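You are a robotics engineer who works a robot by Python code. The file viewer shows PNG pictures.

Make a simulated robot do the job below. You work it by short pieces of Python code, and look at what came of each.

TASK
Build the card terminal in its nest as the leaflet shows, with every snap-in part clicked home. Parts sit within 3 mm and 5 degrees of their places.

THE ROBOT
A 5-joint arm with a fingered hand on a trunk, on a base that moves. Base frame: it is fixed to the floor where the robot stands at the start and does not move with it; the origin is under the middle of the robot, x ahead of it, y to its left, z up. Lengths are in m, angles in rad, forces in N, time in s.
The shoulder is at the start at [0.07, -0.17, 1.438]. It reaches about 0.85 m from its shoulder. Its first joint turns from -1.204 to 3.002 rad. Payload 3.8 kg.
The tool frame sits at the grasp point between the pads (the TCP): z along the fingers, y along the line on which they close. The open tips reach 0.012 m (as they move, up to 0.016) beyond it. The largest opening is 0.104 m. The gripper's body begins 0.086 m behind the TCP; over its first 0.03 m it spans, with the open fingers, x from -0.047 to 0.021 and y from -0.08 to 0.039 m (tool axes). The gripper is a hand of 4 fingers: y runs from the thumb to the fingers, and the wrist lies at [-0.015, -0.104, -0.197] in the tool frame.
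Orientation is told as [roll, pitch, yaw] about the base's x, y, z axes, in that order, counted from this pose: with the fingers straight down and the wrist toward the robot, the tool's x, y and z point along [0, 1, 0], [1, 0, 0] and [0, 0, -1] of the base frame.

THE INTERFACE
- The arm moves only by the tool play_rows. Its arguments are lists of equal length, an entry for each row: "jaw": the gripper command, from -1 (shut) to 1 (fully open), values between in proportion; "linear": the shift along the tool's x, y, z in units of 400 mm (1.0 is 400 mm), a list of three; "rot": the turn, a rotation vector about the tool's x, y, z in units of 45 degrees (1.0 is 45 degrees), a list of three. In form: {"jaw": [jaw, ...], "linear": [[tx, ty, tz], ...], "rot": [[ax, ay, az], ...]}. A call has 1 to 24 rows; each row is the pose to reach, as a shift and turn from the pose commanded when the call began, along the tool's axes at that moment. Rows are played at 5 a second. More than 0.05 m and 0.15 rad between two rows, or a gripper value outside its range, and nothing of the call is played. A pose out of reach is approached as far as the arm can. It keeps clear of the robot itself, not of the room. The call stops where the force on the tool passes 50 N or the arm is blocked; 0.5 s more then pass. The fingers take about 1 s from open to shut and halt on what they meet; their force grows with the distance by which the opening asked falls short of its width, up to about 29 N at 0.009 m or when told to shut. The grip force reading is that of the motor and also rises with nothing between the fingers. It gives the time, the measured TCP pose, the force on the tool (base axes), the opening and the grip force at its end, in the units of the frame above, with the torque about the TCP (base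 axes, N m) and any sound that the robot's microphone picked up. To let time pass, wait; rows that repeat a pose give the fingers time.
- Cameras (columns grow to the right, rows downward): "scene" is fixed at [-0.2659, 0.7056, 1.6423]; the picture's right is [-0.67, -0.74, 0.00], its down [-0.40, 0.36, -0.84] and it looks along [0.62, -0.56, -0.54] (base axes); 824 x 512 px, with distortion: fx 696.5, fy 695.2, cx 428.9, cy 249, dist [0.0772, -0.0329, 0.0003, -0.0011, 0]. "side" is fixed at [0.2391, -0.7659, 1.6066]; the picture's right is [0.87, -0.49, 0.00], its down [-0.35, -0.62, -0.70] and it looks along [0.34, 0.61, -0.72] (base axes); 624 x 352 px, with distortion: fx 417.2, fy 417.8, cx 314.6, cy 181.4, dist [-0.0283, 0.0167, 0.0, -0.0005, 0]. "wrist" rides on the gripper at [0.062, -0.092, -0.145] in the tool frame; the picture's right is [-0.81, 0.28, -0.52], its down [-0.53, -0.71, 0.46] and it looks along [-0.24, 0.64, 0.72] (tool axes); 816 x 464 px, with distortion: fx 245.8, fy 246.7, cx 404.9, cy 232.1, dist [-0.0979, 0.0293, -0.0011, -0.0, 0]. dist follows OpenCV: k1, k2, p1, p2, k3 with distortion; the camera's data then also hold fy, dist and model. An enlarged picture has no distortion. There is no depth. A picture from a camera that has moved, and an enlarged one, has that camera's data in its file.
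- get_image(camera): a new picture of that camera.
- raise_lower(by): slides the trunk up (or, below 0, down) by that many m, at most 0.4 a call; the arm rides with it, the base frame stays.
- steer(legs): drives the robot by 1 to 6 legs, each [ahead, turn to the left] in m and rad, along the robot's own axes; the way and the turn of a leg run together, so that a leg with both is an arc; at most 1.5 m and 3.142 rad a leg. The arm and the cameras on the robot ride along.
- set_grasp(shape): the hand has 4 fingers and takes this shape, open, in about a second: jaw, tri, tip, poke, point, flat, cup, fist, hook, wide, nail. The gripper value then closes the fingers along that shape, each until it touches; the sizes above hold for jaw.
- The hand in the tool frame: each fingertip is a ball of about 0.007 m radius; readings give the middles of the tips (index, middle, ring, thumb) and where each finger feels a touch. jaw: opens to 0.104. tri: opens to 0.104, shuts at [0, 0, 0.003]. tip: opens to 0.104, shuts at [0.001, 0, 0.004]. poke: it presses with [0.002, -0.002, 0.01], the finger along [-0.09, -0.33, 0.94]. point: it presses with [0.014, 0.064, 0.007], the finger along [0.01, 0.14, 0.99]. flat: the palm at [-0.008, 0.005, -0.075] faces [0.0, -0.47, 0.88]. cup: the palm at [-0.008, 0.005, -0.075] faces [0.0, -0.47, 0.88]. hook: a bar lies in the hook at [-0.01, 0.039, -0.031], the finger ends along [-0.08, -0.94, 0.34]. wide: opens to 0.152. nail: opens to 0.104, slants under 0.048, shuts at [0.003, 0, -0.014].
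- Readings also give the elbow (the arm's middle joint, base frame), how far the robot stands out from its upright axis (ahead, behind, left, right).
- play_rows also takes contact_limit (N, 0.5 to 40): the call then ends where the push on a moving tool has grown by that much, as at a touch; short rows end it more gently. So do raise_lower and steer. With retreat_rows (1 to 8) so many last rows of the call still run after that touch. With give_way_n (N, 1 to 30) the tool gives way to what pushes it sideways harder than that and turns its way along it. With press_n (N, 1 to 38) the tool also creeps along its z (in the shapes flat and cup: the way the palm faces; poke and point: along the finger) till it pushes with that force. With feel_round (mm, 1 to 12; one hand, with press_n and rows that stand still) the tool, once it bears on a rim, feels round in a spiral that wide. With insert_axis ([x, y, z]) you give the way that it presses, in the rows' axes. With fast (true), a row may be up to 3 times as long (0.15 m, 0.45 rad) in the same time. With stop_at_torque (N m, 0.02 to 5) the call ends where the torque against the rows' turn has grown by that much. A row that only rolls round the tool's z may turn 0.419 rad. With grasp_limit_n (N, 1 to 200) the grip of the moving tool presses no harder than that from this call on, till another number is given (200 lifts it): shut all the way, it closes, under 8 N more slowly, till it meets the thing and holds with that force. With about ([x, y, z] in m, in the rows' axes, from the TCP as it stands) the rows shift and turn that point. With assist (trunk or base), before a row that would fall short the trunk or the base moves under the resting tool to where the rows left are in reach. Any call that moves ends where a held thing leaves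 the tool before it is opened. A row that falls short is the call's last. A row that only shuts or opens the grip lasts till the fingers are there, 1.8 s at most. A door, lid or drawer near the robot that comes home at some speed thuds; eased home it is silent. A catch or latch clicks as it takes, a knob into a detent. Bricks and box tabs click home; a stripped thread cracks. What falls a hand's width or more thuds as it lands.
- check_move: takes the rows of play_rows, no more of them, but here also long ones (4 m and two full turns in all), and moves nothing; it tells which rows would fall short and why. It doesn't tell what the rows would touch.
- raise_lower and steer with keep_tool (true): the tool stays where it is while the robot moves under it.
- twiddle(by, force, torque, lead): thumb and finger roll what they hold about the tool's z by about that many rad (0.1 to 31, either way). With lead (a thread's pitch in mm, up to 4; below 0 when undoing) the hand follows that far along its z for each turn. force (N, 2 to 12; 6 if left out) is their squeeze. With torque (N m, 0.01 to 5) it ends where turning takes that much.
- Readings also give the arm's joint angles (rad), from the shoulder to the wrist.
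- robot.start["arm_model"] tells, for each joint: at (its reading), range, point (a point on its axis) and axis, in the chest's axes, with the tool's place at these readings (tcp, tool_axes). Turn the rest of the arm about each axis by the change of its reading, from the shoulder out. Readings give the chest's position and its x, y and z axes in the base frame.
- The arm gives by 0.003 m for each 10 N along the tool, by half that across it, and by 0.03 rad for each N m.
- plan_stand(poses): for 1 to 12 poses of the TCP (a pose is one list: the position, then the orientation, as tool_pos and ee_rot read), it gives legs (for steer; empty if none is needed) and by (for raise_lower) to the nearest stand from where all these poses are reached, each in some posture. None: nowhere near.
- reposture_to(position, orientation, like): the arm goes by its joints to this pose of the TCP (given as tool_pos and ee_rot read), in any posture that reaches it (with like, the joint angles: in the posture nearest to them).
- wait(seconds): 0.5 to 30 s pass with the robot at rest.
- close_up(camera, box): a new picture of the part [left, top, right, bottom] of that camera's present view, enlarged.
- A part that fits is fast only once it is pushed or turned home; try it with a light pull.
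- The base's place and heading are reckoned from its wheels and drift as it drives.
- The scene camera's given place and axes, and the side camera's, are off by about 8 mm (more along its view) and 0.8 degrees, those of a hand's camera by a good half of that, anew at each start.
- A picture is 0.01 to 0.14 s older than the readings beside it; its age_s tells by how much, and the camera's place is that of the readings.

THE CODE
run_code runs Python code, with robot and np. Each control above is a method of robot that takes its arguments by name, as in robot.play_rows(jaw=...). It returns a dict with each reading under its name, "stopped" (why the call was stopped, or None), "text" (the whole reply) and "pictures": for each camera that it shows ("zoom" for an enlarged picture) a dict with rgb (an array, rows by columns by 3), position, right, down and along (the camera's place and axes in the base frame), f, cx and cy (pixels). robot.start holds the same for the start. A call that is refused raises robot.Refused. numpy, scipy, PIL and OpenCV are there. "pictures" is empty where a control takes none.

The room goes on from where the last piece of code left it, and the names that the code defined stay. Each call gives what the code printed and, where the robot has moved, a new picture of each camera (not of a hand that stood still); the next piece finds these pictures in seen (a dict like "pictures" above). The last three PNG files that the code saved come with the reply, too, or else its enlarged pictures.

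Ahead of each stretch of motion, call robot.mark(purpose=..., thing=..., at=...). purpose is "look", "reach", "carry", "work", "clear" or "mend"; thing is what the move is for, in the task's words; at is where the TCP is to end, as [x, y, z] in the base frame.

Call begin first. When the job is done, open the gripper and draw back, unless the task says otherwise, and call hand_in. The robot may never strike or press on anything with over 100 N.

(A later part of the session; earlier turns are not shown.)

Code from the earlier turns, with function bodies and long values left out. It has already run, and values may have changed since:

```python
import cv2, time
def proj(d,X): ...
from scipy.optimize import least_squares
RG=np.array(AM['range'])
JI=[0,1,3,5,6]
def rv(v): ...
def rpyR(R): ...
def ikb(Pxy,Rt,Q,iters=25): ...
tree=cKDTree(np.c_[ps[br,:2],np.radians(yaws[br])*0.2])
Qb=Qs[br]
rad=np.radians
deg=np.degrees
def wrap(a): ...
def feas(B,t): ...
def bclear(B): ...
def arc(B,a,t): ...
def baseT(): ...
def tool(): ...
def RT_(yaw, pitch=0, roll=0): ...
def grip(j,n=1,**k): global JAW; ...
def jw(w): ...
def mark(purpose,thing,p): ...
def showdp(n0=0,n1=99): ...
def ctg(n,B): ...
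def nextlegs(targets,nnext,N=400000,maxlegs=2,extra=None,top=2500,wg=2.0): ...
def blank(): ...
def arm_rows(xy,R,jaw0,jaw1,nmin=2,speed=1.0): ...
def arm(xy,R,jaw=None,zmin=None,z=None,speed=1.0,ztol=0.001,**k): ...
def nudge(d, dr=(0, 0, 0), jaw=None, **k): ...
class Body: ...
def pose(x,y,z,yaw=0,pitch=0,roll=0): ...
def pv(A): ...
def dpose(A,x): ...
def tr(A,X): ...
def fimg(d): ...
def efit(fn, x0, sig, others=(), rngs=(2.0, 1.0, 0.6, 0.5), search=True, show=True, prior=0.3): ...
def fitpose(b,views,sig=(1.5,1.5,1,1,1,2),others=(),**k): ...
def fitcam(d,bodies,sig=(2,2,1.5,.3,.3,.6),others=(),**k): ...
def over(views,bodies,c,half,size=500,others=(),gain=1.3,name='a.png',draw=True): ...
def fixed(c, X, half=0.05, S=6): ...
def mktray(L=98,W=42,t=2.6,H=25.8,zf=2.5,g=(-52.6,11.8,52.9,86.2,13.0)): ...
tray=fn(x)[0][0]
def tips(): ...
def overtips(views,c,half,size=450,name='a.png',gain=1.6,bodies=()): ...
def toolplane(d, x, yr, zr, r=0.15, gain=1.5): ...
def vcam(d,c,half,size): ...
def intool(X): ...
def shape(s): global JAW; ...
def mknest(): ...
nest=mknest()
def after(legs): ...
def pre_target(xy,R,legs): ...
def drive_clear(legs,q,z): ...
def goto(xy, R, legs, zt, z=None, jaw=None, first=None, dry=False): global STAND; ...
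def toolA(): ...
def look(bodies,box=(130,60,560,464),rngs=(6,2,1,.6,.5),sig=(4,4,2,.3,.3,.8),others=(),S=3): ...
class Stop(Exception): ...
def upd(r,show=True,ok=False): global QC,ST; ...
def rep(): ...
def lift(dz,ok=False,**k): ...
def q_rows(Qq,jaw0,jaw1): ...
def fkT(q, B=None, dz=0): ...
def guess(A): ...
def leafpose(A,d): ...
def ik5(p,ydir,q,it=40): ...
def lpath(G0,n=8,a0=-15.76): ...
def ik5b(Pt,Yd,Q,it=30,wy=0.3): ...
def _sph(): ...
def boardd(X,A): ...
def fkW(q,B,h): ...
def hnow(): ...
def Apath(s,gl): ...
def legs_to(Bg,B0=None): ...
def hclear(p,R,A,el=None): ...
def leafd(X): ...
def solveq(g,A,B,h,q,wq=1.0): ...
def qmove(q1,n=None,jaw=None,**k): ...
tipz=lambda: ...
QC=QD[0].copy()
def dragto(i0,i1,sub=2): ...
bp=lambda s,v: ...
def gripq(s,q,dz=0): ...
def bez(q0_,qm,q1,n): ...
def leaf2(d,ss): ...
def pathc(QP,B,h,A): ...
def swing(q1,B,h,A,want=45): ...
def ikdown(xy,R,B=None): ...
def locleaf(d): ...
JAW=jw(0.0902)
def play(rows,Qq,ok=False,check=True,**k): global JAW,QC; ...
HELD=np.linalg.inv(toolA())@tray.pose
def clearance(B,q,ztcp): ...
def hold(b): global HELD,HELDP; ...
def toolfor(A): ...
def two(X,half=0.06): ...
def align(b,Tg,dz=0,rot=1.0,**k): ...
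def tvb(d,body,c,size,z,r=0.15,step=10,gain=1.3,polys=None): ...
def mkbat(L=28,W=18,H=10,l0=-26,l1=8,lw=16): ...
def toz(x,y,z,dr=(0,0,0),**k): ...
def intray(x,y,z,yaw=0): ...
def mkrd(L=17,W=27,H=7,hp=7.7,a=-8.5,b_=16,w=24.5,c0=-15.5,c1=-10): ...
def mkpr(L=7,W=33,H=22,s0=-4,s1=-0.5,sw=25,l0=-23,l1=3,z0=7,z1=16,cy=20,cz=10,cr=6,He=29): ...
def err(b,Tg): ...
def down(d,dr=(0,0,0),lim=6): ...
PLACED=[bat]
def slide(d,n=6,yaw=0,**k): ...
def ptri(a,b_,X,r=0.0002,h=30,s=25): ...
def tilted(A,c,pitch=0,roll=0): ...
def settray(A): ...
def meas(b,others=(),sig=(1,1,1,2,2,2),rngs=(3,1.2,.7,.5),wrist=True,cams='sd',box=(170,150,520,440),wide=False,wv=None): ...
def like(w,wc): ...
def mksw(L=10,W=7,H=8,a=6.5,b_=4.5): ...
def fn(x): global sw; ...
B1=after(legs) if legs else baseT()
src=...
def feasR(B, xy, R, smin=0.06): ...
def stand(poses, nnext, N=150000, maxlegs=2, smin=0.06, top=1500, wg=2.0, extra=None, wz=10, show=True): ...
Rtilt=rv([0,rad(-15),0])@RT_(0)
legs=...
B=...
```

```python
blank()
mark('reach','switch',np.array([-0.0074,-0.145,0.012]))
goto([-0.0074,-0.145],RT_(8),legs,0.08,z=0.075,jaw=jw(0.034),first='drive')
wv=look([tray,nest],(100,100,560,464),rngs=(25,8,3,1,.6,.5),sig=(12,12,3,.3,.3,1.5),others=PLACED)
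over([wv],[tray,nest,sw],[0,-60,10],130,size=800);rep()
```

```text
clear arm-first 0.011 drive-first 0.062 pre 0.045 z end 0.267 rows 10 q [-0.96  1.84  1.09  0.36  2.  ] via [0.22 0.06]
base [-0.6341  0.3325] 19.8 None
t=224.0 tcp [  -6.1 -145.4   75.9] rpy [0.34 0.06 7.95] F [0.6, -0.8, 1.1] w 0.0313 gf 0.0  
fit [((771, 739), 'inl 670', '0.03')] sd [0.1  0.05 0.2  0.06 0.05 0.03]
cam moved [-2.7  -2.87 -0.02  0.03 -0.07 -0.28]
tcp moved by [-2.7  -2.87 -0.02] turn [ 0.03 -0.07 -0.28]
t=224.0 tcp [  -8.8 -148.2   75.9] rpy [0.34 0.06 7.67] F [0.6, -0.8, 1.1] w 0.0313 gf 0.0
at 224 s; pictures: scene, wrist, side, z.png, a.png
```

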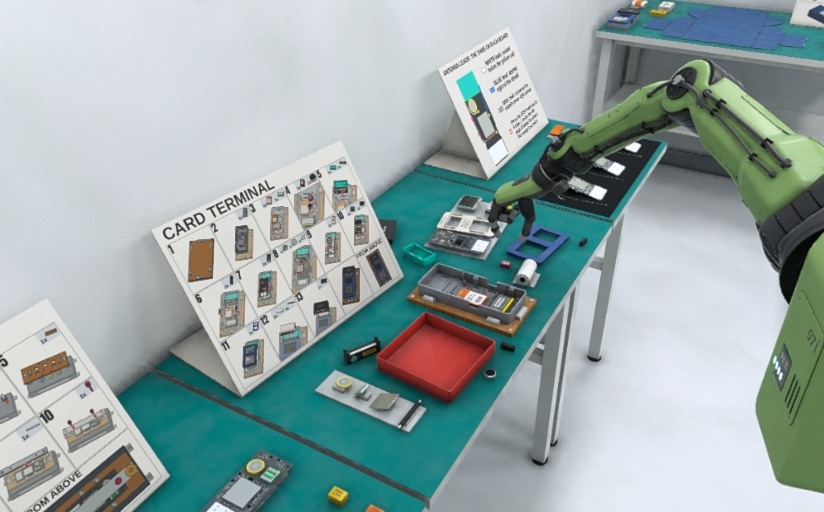

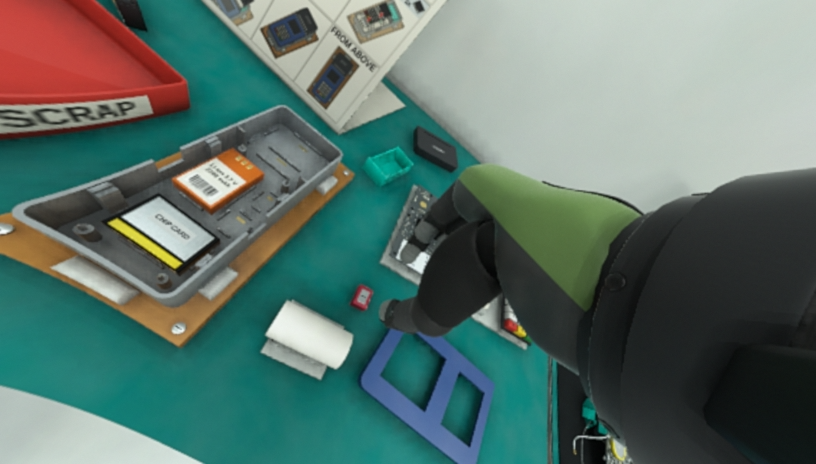

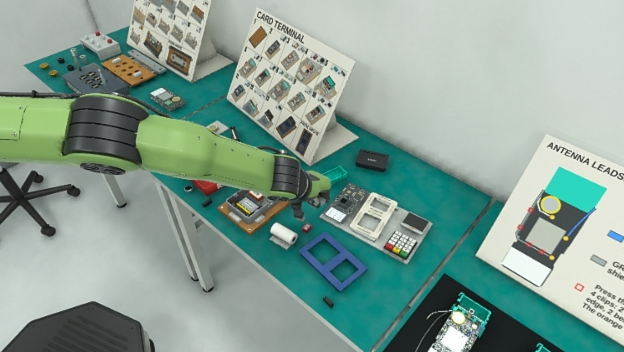

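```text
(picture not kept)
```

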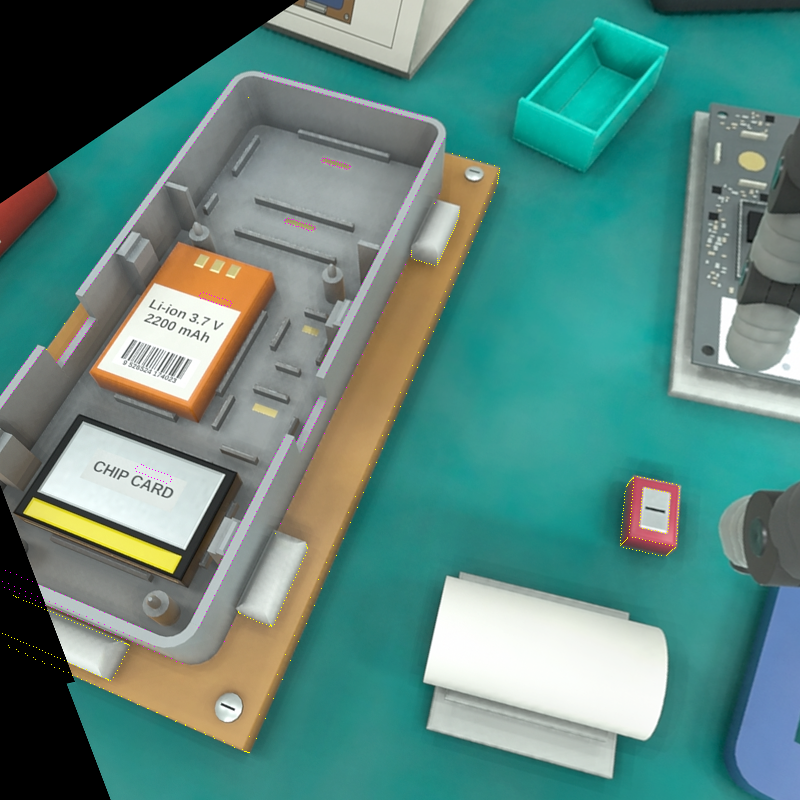

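```python
blank()
wv=look([tray,nest],(100,100,560,464),rngs=(2,1,.6,.5),sig=(1,1,1,.3,.3,.3),others=PLACED,S=4);WSW=wv
fv=[fixed(c,np.array([-0.04,-0.13,0.01]),0.06) for c in 'sd']
fitpose(sw,[wv]+fv,sig=(1,1,1,.1,.1,2),rngs=(1.5,.8,.5))
def mkroll(r=13.5,L=28.5,cams=()):
    b=Body('roll')
    for s in(1,-1):
        for a in np.arange(24)*np.pi/12:
            c=np.array([r*np.cos(a),s*L,r*np.sin(a)]);t=np.array([-np.sin(a),0,np.cos(a)])*.5;b.seg(c-t,c+t)
    b.occ(-r*.7,r*.7,-L,L,-r*.7,r*.7);b.occ(-r*.92,r*.92,-L,L,-r*.38,r*.38);b.occ(-r*.38,r*.38,-L,L,-r*.92,r*.92);return b
def fn(x):
    global roll
    roll=mkroll(x[4],x[5]);roll.pose=pose(x[0],x[1],x[2],x[3]);return [roll],[wv]+fv
x=efit(fn,[-60,-122,16,7,13.5,28.5],[3,3,2,3,1,1],rngs=(5,2,1,.6));print(x.round(2));XROLL=x
over([wv]+fv,[roll,sw],[-45,-130,12],55,size=550)
```

```text
fit [((768, 707), 'inl 672', '0.03')] sd [0.1  0.05 0.2  0.06 0.05 0.03]
cam moved [ 0.03  0.01  0.03  0.03 -0.09  0.02]
tcp moved by [0.03 0.01 0.03] turn [ 0.03 -0.09  0.02]
fit [((104, 102), 'inl 91', '0.09'), ((104, 87), 'inl 81', '0.08'), ((104, 100), 'inl 73', '0.16')] sd [0.07 0.06 0.09 0.17 0.17 0.49]
switch [  -7.23 -145.03   -0.19    8.76   -0.01   -0.01]
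fit [((37, 37), 'inl 36', '0.03'), ((38, 38), 'inl 35', '0.02'), ((38, 38), 'inl 35', '0.04')] sd [0.09 0.06 0.11 0.17 0.07 0.06]
[ -61.72 -123.6    18.      7.11   13.94   28.59]
at 224 s; pictures: z.png, a.png
```

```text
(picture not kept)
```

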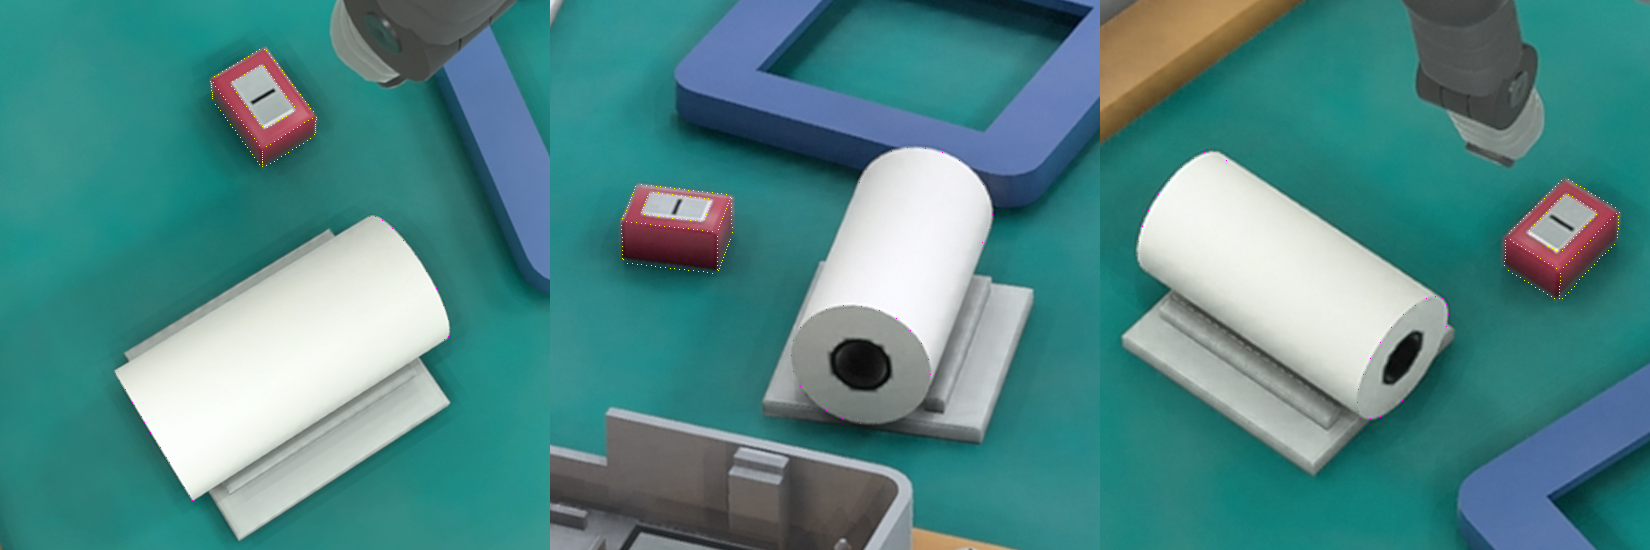

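```python
blank()
c=sw.pose[:3,3]+sw.pose[:3,0]*0.7
p=tool()[0]*1e3;y=deg(rpyR(tool()[1]))
print(np.array(ST['fingertips']))
nudge([c[0]-p[0],c[1]-p[1],30-p[2]],(0,0,8.5-y[2]),jaw=jw(0.028))
wv=look([tray,nest,sw,roll],(100,100,560,464),rngs=(4,1.5,.6,.5),sig=(1.5,1.5,1.5,.3,.3,.3),others=PLACED,S=4)
print(tr(np.linalg.inv(sw.pose),tips()).round(1));rep()
overtips([wv,fixed('s',sw.pose[:3,3]/1e3),fixed('d',sw.pose[:3,3]/1e3)],sw.pose[:3,3]+[0,0,15],45,size=520,bodies=[sw])
```

```text
[[ 0.0003  0.0241  0.0039]
 [-0.0092 -0.0042 -0.047 ]
 [-0.0241 -0.007  -0.0554]
 [ 0.     -0.0254  0.0028]]
t=226.3 tcp [  -6.9 -145.6   28.1] rpy [0.23 0.06 8.38] F [-0.4, 0.9, 0.4] w 0.0294 gf 0.1  
fit [((647, 640), 'inl 576', '0.05')] sd [0.06 0.03 0.09 0.03 0.04 0.02]
cam moved [-0.29 -0.75  0.67  0.07  0.04  0.06]
tcp moved by [-0.29 -0.75  0.67] turn [0.07 0.04 0.06]
[[ 21.1  -0.6  25.2]
 [ -4.4 -10.7  75.9]
 [ -7.2 -25.6  84.2]
 [-22.   -1.   25.7]]
t=226.3 tcp [  -7.2 -146.3   28.7] rpy [0.23 0.06 8.44] F [-0.4, 0.9, 0.4] w 0.0294 gf 0.1
at 226 s; pictures: scene, wrist, side, z.png, a.png
```

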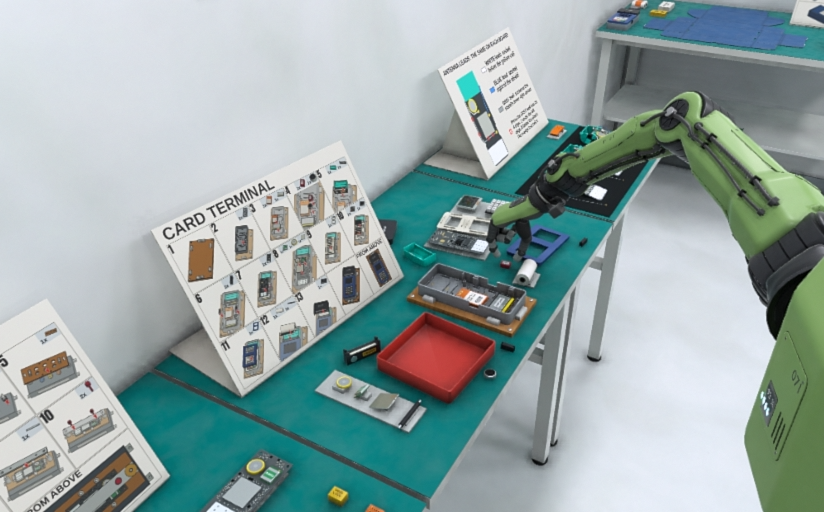

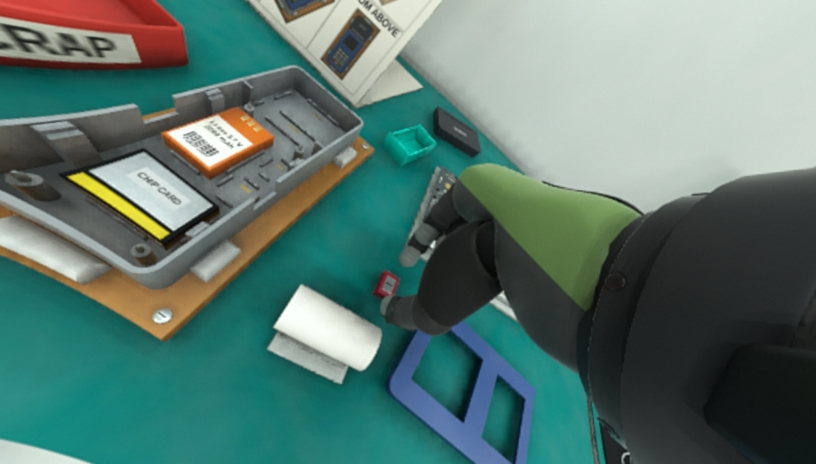

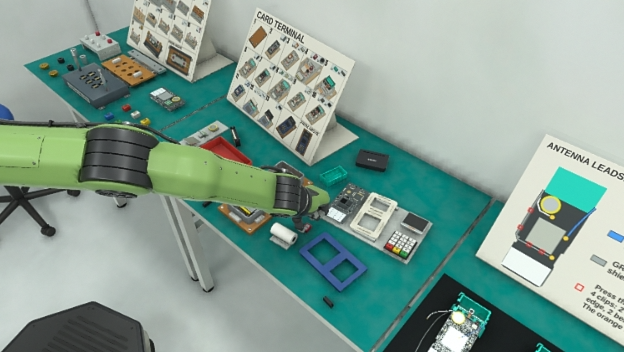

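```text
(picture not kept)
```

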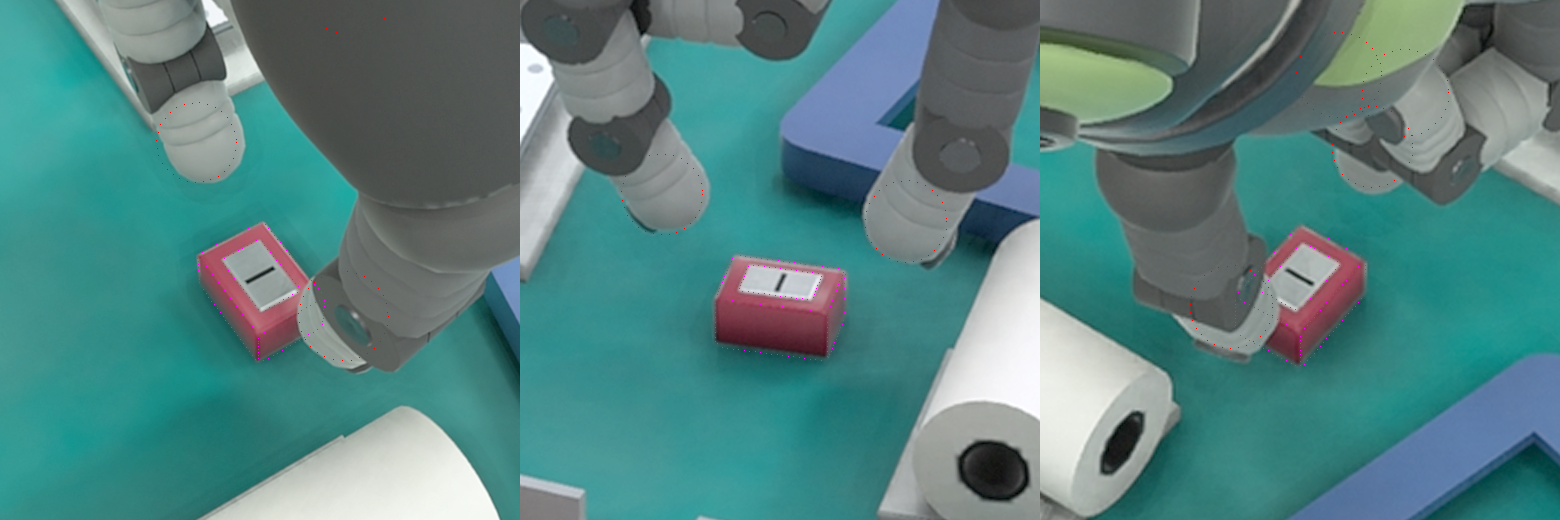

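```python
blank()
down([1.2,1.2,-21],lim=2)
print(tr(np.linalg.inv(sw.pose),tips()).round(1))
if ST['stopped'] is not None and tool()[0][2]>0.0145: raise Exception('early contact')
grip(-1,1,grasp_limit_n=5)
wv=look([tray,nest,roll],(100,100,560,464),rngs=(4,1.5,.6,.5),sig=(1.5,1.5,1.5,.3,.3,.3),others=PLACED,S=4)
fv=two(sw.pose[:3,3]/1e3,0.04);fitpose(sw,[wv]+fv,sig=(1,1,.5,2,2,3),rngs=(2.5,1,.6,.5));hold(sw);print(pv(HELD))
overtips([wv]+fv,sw.pose[:3,3]+[0,0,10],35,size=520,bodies=[sw])
```

```text
t=228.9 tcp [  -4.9 -145.6   13.3] rpy [ 0.52 -0.11  8.61] F [-0.5, -0.6, 0.4] w 0.0298 gf 0.1 the force on the tool changed by as much as was asked; the commanded pose is now the measured one 
[[ 23.5  -0.1   9.9]
 [ -2.1 -10.5  60.4]
 [ -4.9 -25.5  68.7]
 [-19.6  -0.6  10.3]]
t=230.0 tcp [  -4.7 -146.7   11.1] rpy [ 0.4  -0.23  8.61] F [2.2, -0.6, 3.5] w 0.0142 gf 5.3  {'mean force': [0.92, 0.45, 2.94]}
fit [((467, 460), 'inl 427', '0.04')] sd [0.06 0.04 0.15 0.09 0.06 0.03]
cam moved [-0.1   0.45 -0.72 -0.05 -0.15 -0.03]
tcp moved by [-0.1   0.45 -0.72] turn [-0.05 -0.15 -0.03]
fit [((65, 61), 'inl 50', '0.09'), ((74, 61), 'inl 48', '0.09'), ((44, 38), 'inl 32', '0.10')] sd [0.19 0.12 0.1  0.71 0.89 0.64]
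switch [  -6.51 -144.34    0.04   10.37    0.28    1.09]
[   2.11   -1.47   10.36   88.21   -0.53 -179.3 ]
at 230 s; pictures: scene, wrist, side, z.png, a.png
```

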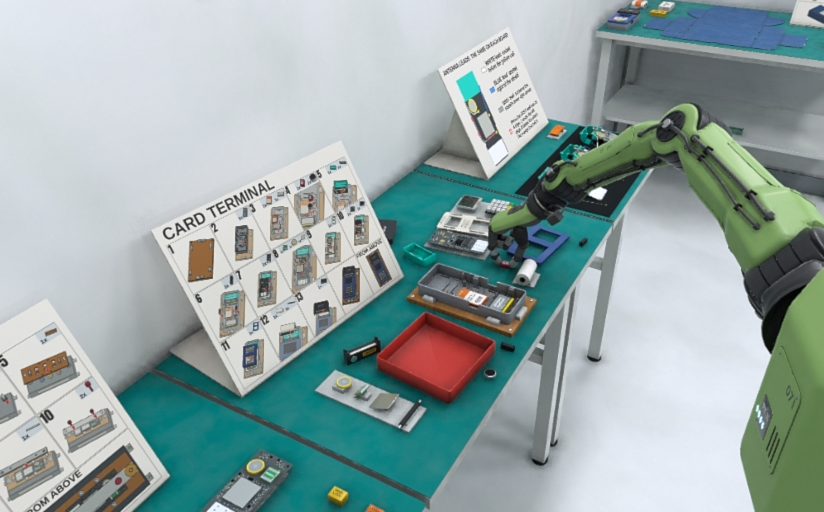

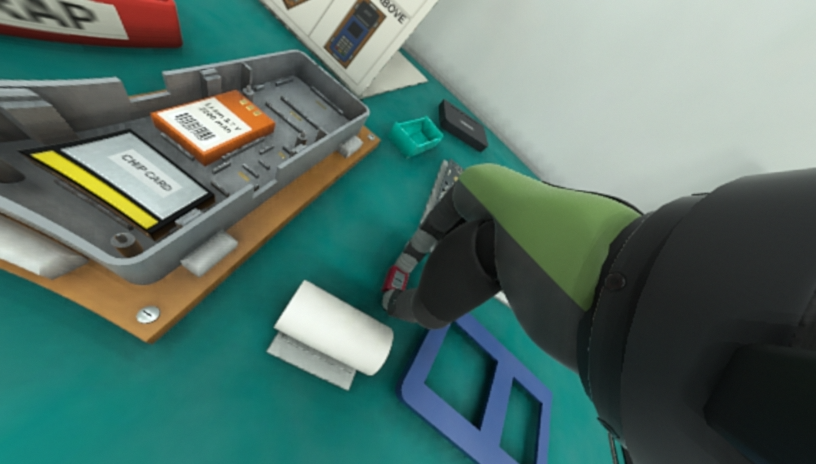

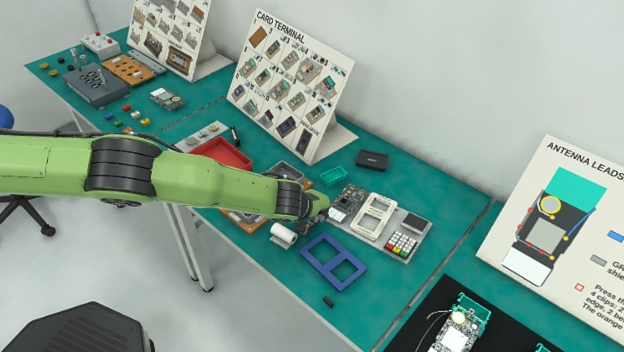

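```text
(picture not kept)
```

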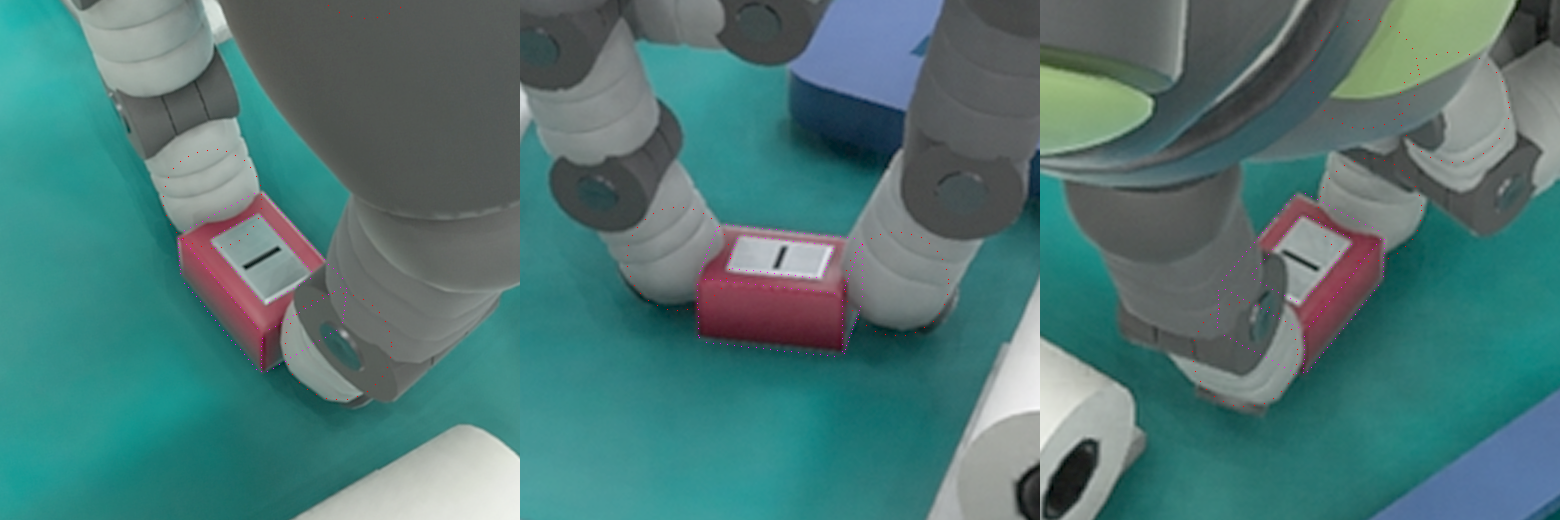

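```python
blank()
def TGsw(z=7.3): return tilted(intray(6.1,-23,z),(-10,0,0),-15)
p,R=toolfor(TGsw());print(p,deg(rpyR(R)))
rows,zs,Qq=arm_rows(p[:2],R,JAW,JAW);print(zs.round(3),Qq[-1].round(2))
mark('carry','switch',p)
arm(p[:2],R,zmin=0.058,z=p[2]+0.022)
sw.pose=toolA()@HELD
vs=meas(sw,sig=(2,2,2,4,4,4),rngs=(5,2,1,.6,.5));print(err(sw,TGsw()));hold(sw);print(pv(HELD))
overtips(vs,sw.pose[:3,3],40,size=520,bodies=[sw,tray])
```

```text
[ 0.0049 -0.0247  0.0302] [ -0.2395 -15.4572  -1.7806]
[ 0.01  -0.    -0.008  0.002  0.012] [-0.74  1.72  1.68 -0.41  1.95]
t=233.5 tcp [  4.7 -23.1  50.8] rpy [ -0.29 -15.01  -1.74] F [-0.3, -1.0, -1.6] w 0.0135 gf 5.3  
tray [ 0.67  0.24  9.98  0.05  0.08 -0.03]
fit [((614, 603), 'inl 568', '0.03')] sd [0.04 0.04 0.05 0.07 0.03 0.02]
cam moved [ 0.36 -0.78 -0.31  0.1  -0.02 -0.07]
tcp moved by [ 0.36 -0.78 -0.31] turn [ 0.1  -0.02 -0.07]
fit [((45, 41), 'inl 35', '0.06'), ((59, 55), 'inl 32', '0.21'), ((75, 60), 'inl 35', '0.20')] sd [0.19 0.14 0.11 0.73 1.13 0.74]
switch [  5.65 -23.45  39.29  -4.95 -11.3    0.4 ]
in shell [  4.92 -23.71  29.3   -5.01 -11.38   0.44]
[-0.81 -0.7  19.41  0.59  3.6  -4.9 ]
[  0.47  -2.31  10.98  93.08  -3.7  179.87]
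at 233 s; pictures: scene, wrist, side, z.png, a.png
```

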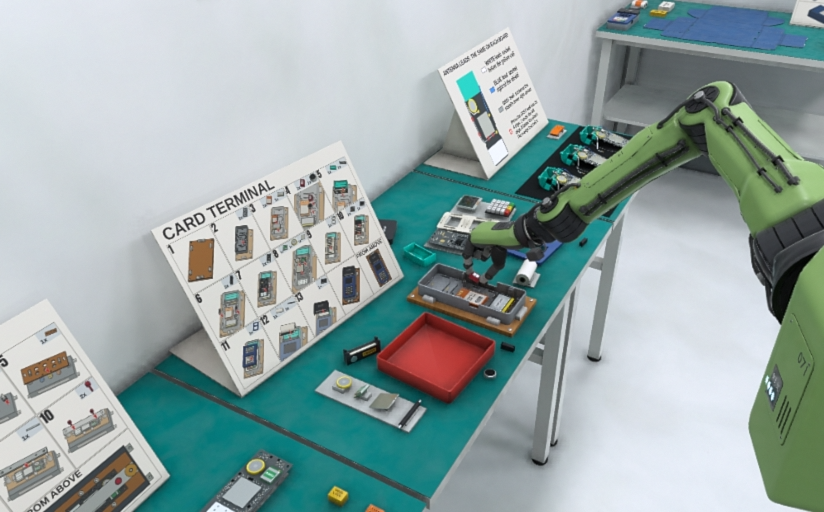

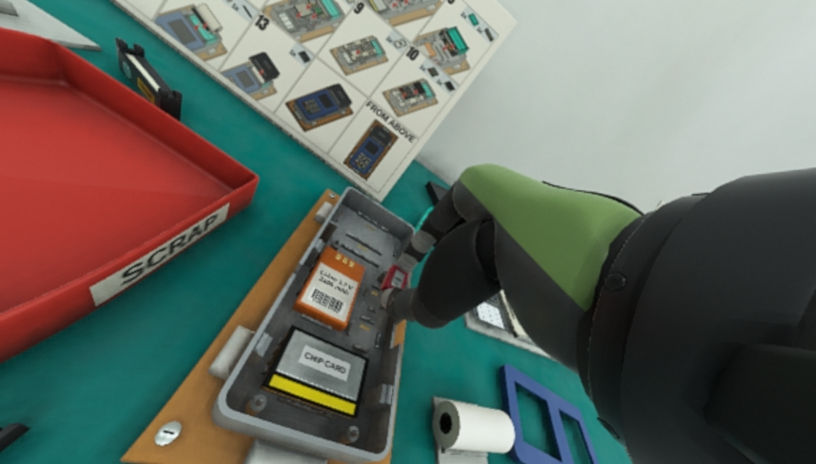

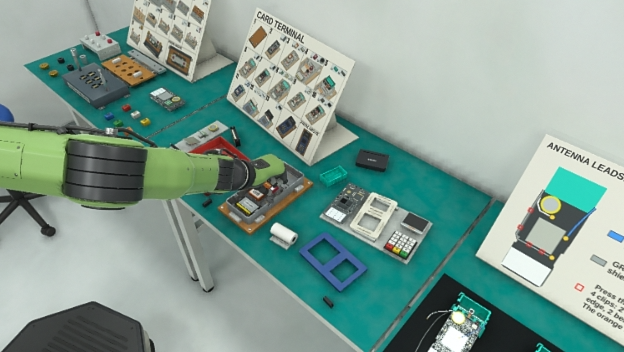

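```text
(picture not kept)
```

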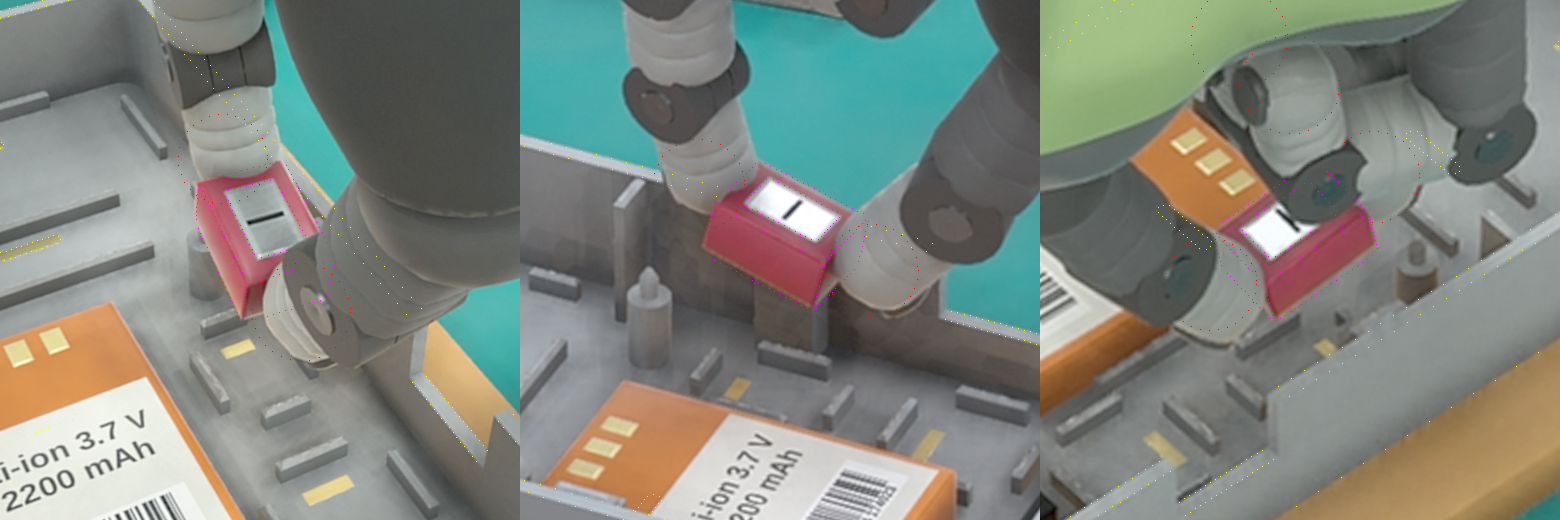

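```python
blank()
A=sw.pose.copy();sw=mksw(10,7,10,6.5,4.2);sw.pose=A
best=[]
for dx in([0]*6,[0,0,0,0,-5,0],[0,0,0,-6,-5,0],[0,0,0,6,-5,0],[0,0,0,0,-5,-4]):
    sw.pose=dpose(A,np.array(dx,float));fitpose(sw,vs,sig=(1,1,1,6,6,5),rngs=(2.5,1.5,1,.6,.5),others=[tray]+PLACED,prior=0.05)
over(vs,[sw],sw.pose[:3,3]+[0,0,5],18,size=520)
```

```text
fit [((46, 35), 'inl 33', '0.05'), ((62, 55), 'inl 34', '0.14'), ((75, 58), 'inl 33', '0.17')] sd [0.17 0.14 0.11 0.76 1.18 0.72]
switch [  5.37 -23.53  39.25  -3.52 -12.09   0.26]
fit [((46, 35), 'inl 33', '0.06'), ((62, 55), 'inl 34', '0.14'), ((75, 58), 'inl 33', '0.17')] sd [0.17 0.14 0.11 0.76 1.18 0.71]
switch [  5.38 -23.53  39.25  -3.5  -12.17   0.29]
fit [((47, 38), 'inl 32', '0.05'), ((63, 55), 'inl 31', '0.18'), ((77, 59), 'inl 34', '0.17')] sd [0.2  0.14 0.12 0.77 1.09 0.78]
switch [  5.34 -23.48  39.46  -4.67 -10.45   0.06]
fit [((46, 35), 'inl 34', '0.06'), ((62, 55), 'inl 34', '0.14'), ((75, 58), 'inl 33', '0.17')] sd [0.17 0.14 0.11 0.77 1.19 0.7 ]
switch [  5.37 -23.53  39.24  -3.5  -12.13   0.28]
fit [((46, 35), 'inl 33', '0.05'), ((62, 56), 'inl 34', '0.15'), ((75, 58), 'inl 33', '0.17')] sd [0.17 0.14 0.11 0.76 1.18 0.71]
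switch [  5.38 -23.53  39.25  -3.5  -12.16   0.27]
at 233 s; pictures: z.png, a.png
```

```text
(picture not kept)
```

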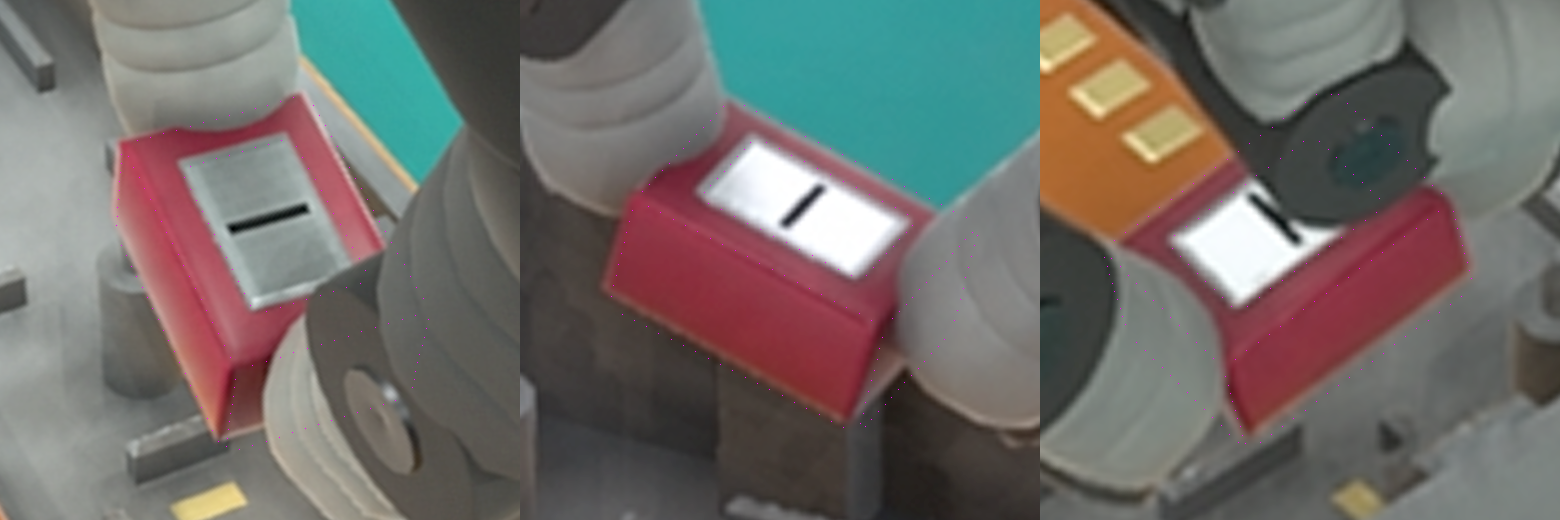

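```python
blank()
src='''
def pnp(b,views,c,half,size,pts,ex0=(),sig=3):
    # pts(ex) -> [(view index, part point, pixel in that view's own tile)]
    vc=[vcam(d,c,half,size) for d in views];A=b.pose.copy()
    def f(x):
        P_=dpose(A,x[:6]);return np.r_[np.concatenate([proj(vc[i],tr(P_,np.array([X],float))/1e3)[0]-uv for i,X,uv in pts(x[6:])])*2*half/size,(x[6:]-ex0)*0.05]
    r=least_squares(f,np.r_[np.zeros(6),ex0],loss='soft_l1',f_scale=0.2);b.pose=dpose(A,r.x[:6]);print('pnp',pv(b.pose),r.x[6:].round(2),'res',np.linalg.norm(r.fun[:len(r.fun)-len(ex0)].reshape(-1,2),axis=1).round(2));return r.x[6:]
'''
open('lib17.py','w').write(src);exec(src)
c=sw.pose[:3,3]+[0,0,5]
def pts(e):
    H,a,b,hl=e
    return [(0,(a,b,hl),(180,160)),(0,(a,-b,hl),(285,133)),(0,(-a,b,hl),(250,307)),(0,(10,7,H),(120,143)),(0,(10,-7,H),(302,93)),(0,(-10,7,H),(237,368)),(0,(-10,7,0),(220,438)),
     (1,(a,-b,hl),(232,135)),(1,(a,b,hl),(177,193)),(1,(-a,b,hl),(338,278)),(1,(-a,-b,hl),(390,217)),(1,(10,7,H),(107,197)),(1,(-10,7,H),(348,322)),(1,(10,-7,H),(207,100)),(1,(-10,7,0),(328,420)),(1,(10,7,0),(85,288)),
     (2,(-a,b,hl),(130,238)),(2,(-a,-b,hl),(198,307)),(2,(-10,-7,0),(207,432)),(2,(10,-7,0),(430,268)),(2,(10,-7,H),(412,200))]
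e=pnp(sw,vs,c,18,520,pts,np.array([9.,6.5,4.2,9.5]))
A=sw.pose.copy();sw=mksw(10,7,9,6.2,4.0);sw.pose=A
fitpose(sw,vs,sig=(.5,.5,.5,2,2,2),rngs=(1,.6,.5),others=[tray]+PLACED,prior=0.05,search=False)
over(vs,[sw],c,18,size=520);print(err(sw,TGsw()))
```

```text
pnp [  5.53 -23.22  40.75  -3.67 -12.94   1.36] [8.36 6.44 4.02 9.06] res [0.17 0.09 0.22 0.2  0.08 0.39 0.1  0.09 0.12 0.19 0.13 0.15 0.83 0.16 0.35 0.04 0.13 0.09 0.21 0.16 0.09]
fit [((47, 37), 'inl 34', '0.05'), ((64, 63), 'inl 56', '0.09'), ((76, 68), 'inl 47', '0.16')] sd [0.16 0.12 0.1  0.74 0.98 0.69]
switch [  5.46 -23.18  40.32  -4.91 -12.63   1.36]
[-1.   -0.43 20.45  1.46  2.24 -4.63]
at 233 s; pictures: z.png, a.png
```

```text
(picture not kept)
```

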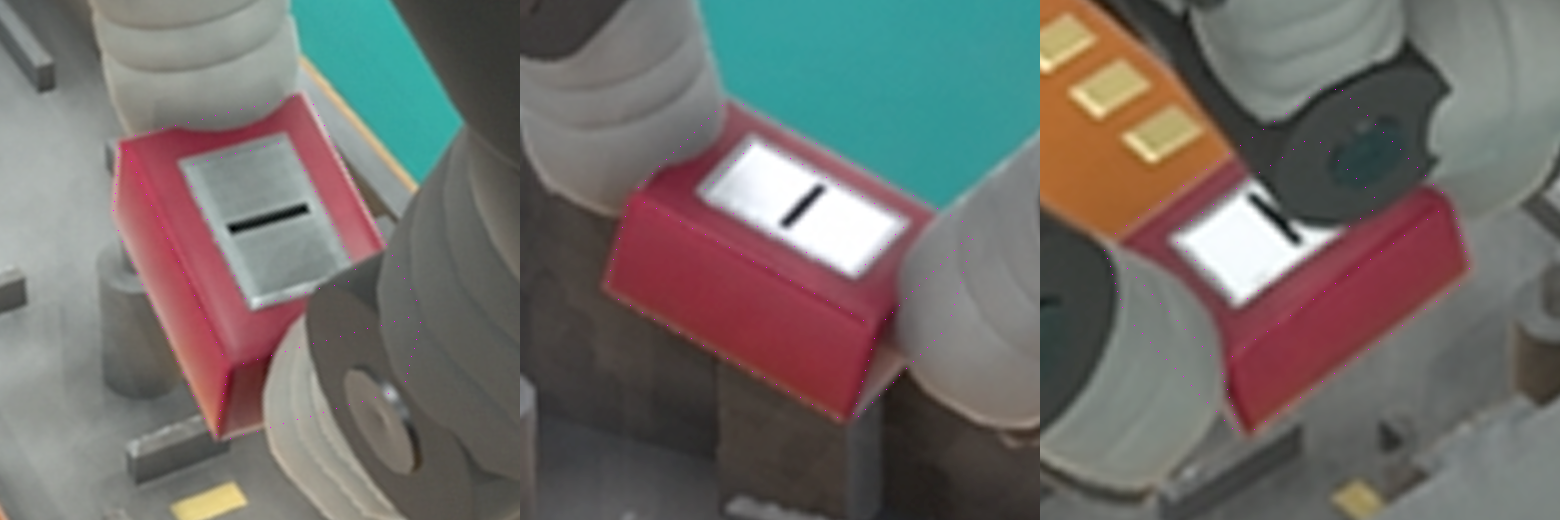

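```python
blank()
def TGsw(z=7.3): return tilted(intray(6.1,-23,z),(-10,0,0),-13.5)
sw.pose=pose(5.5,-23.2,40.5,-4.2,-12.8,1.36);hold(sw)
align(sw,TGsw(),dz=5.5)
vs=meas(sw,sig=(1.2,1.2,1.2,2,2,2),rngs=(3,1.5,1,.6,.5));print(err(sw,TGsw()));hold(sw);print(pv(HELD));print(tr(np.linalg.inv(tray.pose),tips()).round(1))
over(vs,[sw],sw.pose[:3,3]+[0,0,3],28,size=520)
```

```text
align by [  0.97   0.66 -15.37] [-1.39 -0.57  3.94]
t=235.1 tcp [  5.2 -24.3  36. ] rpy [ -2.01 -15.76   2.21] F [0.6, -0.1, 0.0] w 0.0134 gf 5.0  
tray [ 0.67  0.22  9.98  0.06  0.07 -0.05]
fit [((548, 536), 'inl 521', '0.03')] sd [0.04 0.03 0.05 0.08 0.03 0.03]
cam moved [ 0.62  1.    0.12  0.05  0.03 -0.01]
tcp moved by [0.62 1.   0.12] turn [ 0.05  0.03 -0.01]
fit [((66, 59), 'inl 58', '0.06'), ((76, 76), 'inl 70', '0.09'), ((64, 58), 'inl 35', '0.18')] sd [0.18 0.1  0.1  0.68 1.02 0.64]
switch [  5.73 -23.65  26.13   1.99 -13.2   -1.28]
in shell [  5.01 -23.89  16.13   1.92 -13.27  -1.23]
[-0.81 -0.88  6.5  -1.18  0.21  1.65]
[   0.02   -2.78    9.59   90.11   -2.56 -179.32]
[[ 19.9 -23.1  24.7]
 [-13.3 -31.2  81. ]
 [-16.7 -47.9  87.4]
 [-10.7 -25.   19.1]]
at 235 s; pictures: scene, wrist, side, z.png, a.png
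```

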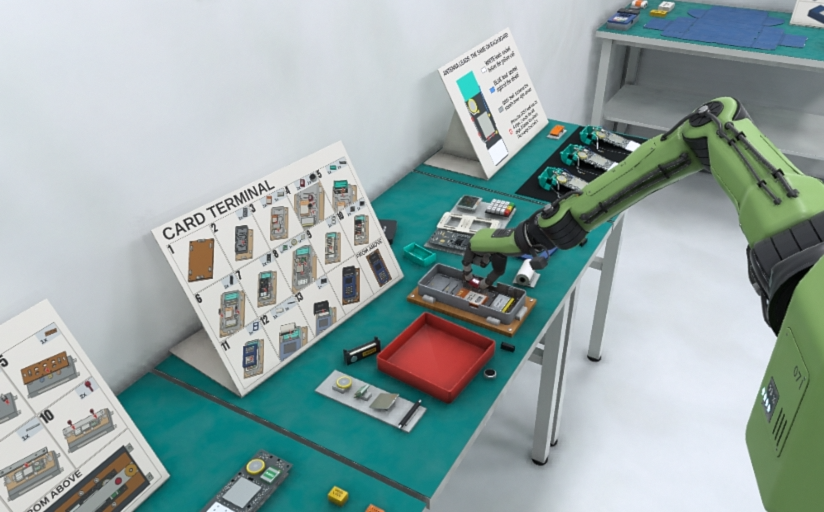

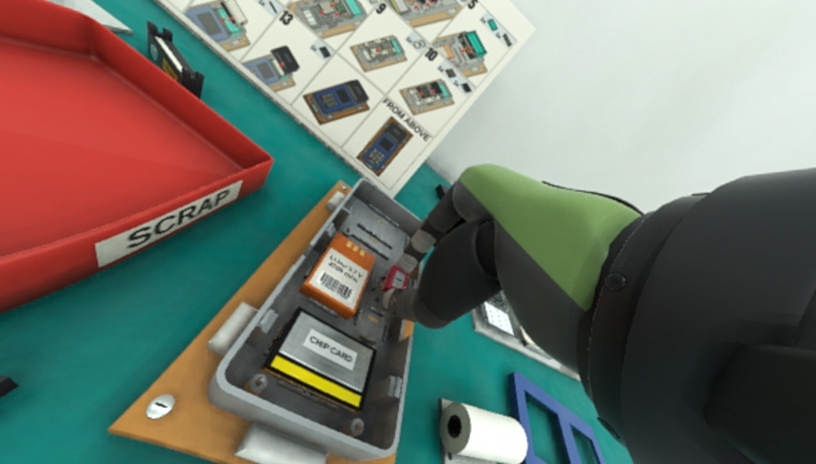

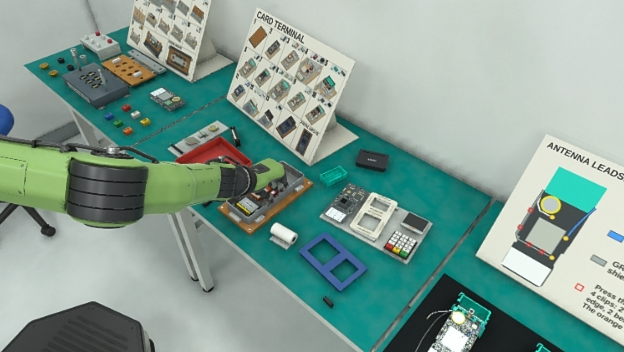

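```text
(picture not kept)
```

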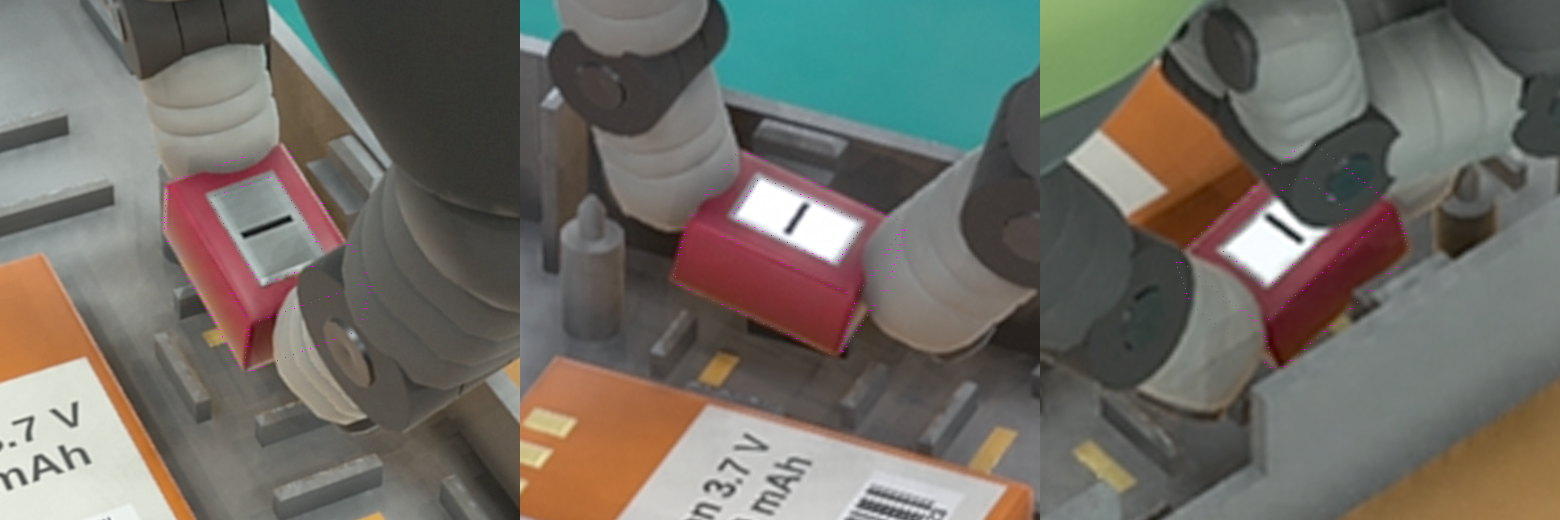

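```python
blank()
down([0.6,0.9,-6],(0,0,-1.5),lim=1.5)
sw.pose=toolA()@HELD
vs=meas(sw,sig=(1.2,1.2,1.2,2,2,2),rngs=(3,1.5,1,.6,.5));print(err(sw,TGsw()));hold(sw);print(pv(HELD));print(tr(np.linalg.inv(tray.pose),tips()).round(1))
over(vs,[sw],sw.pose[:3,3]+[0,0,3],28,size=520)
```

```text
t=236.9 tcp [  6.9 -23.7  30.3] rpy [ -1.95 -15.87   0.88] F [0.4, 0.2, 0.0] w 0.0135 gf 4.9  
tray [ 0.67  0.21  9.98  0.06  0.07 -0.06]
fit [((583, 568), 'inl 530', '0.03')] sd [0.04 0.03 0.05 0.08 0.03 0.02]
cam moved [-0.46 -0.55  0.17  0.08 -0.03  0.  ]
tcp moved by [-0.46 -0.55  0.17] turn [ 0.08 -0.03  0.  ]
fit [((64, 58), 'inl 56', '0.06'), ((75, 75), 'inl 66', '0.08'), ((51, 48), 'inl 26', '0.19')] sd [0.17 0.11 0.11 0.68 1.09 0.61]
switch [  6.67 -22.64  19.63  -1.59 -13.5   -0.41]
in shell [  5.97 -22.87   9.64  -1.66 -13.57  -0.35]
[ 0.14  0.13  0.   -0.33 -0.07 -1.73]
[   2.     -2.73   10.44   92.32   -2.44 -179.14]
[[ 20.6 -24.4  19.1]
 [-12.9 -31.8  75.3]
 [-16.7 -48.4  81.7]
 [-10.6 -24.4  12.9]]
at 237 s; pictures: scene, wrist, side, z.png, a.png
```

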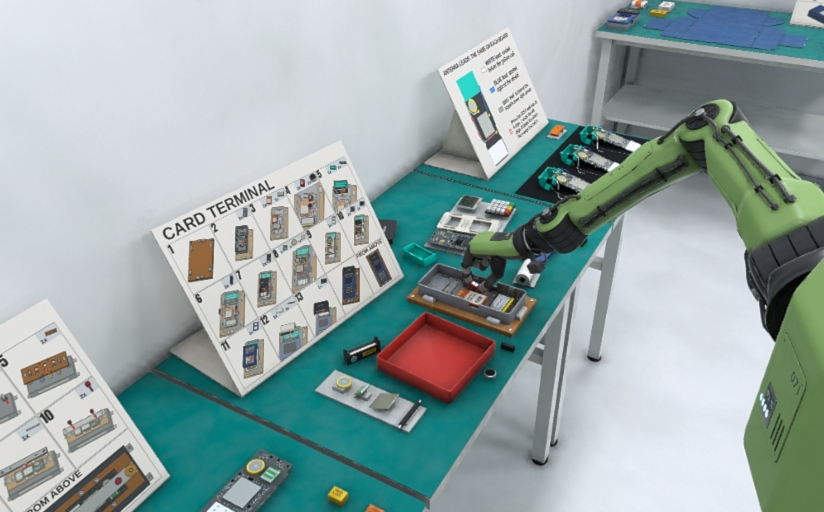

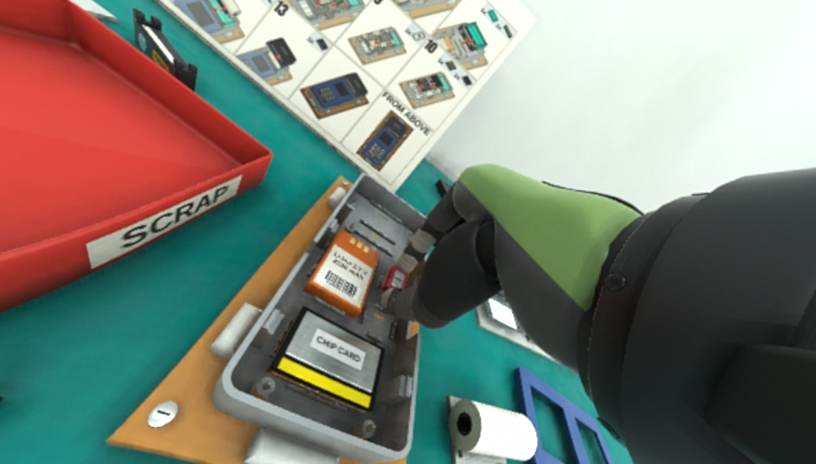

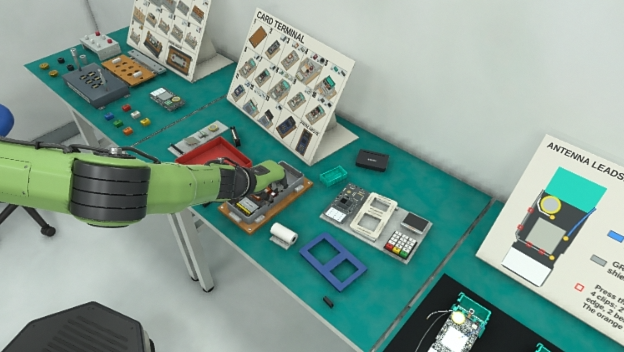

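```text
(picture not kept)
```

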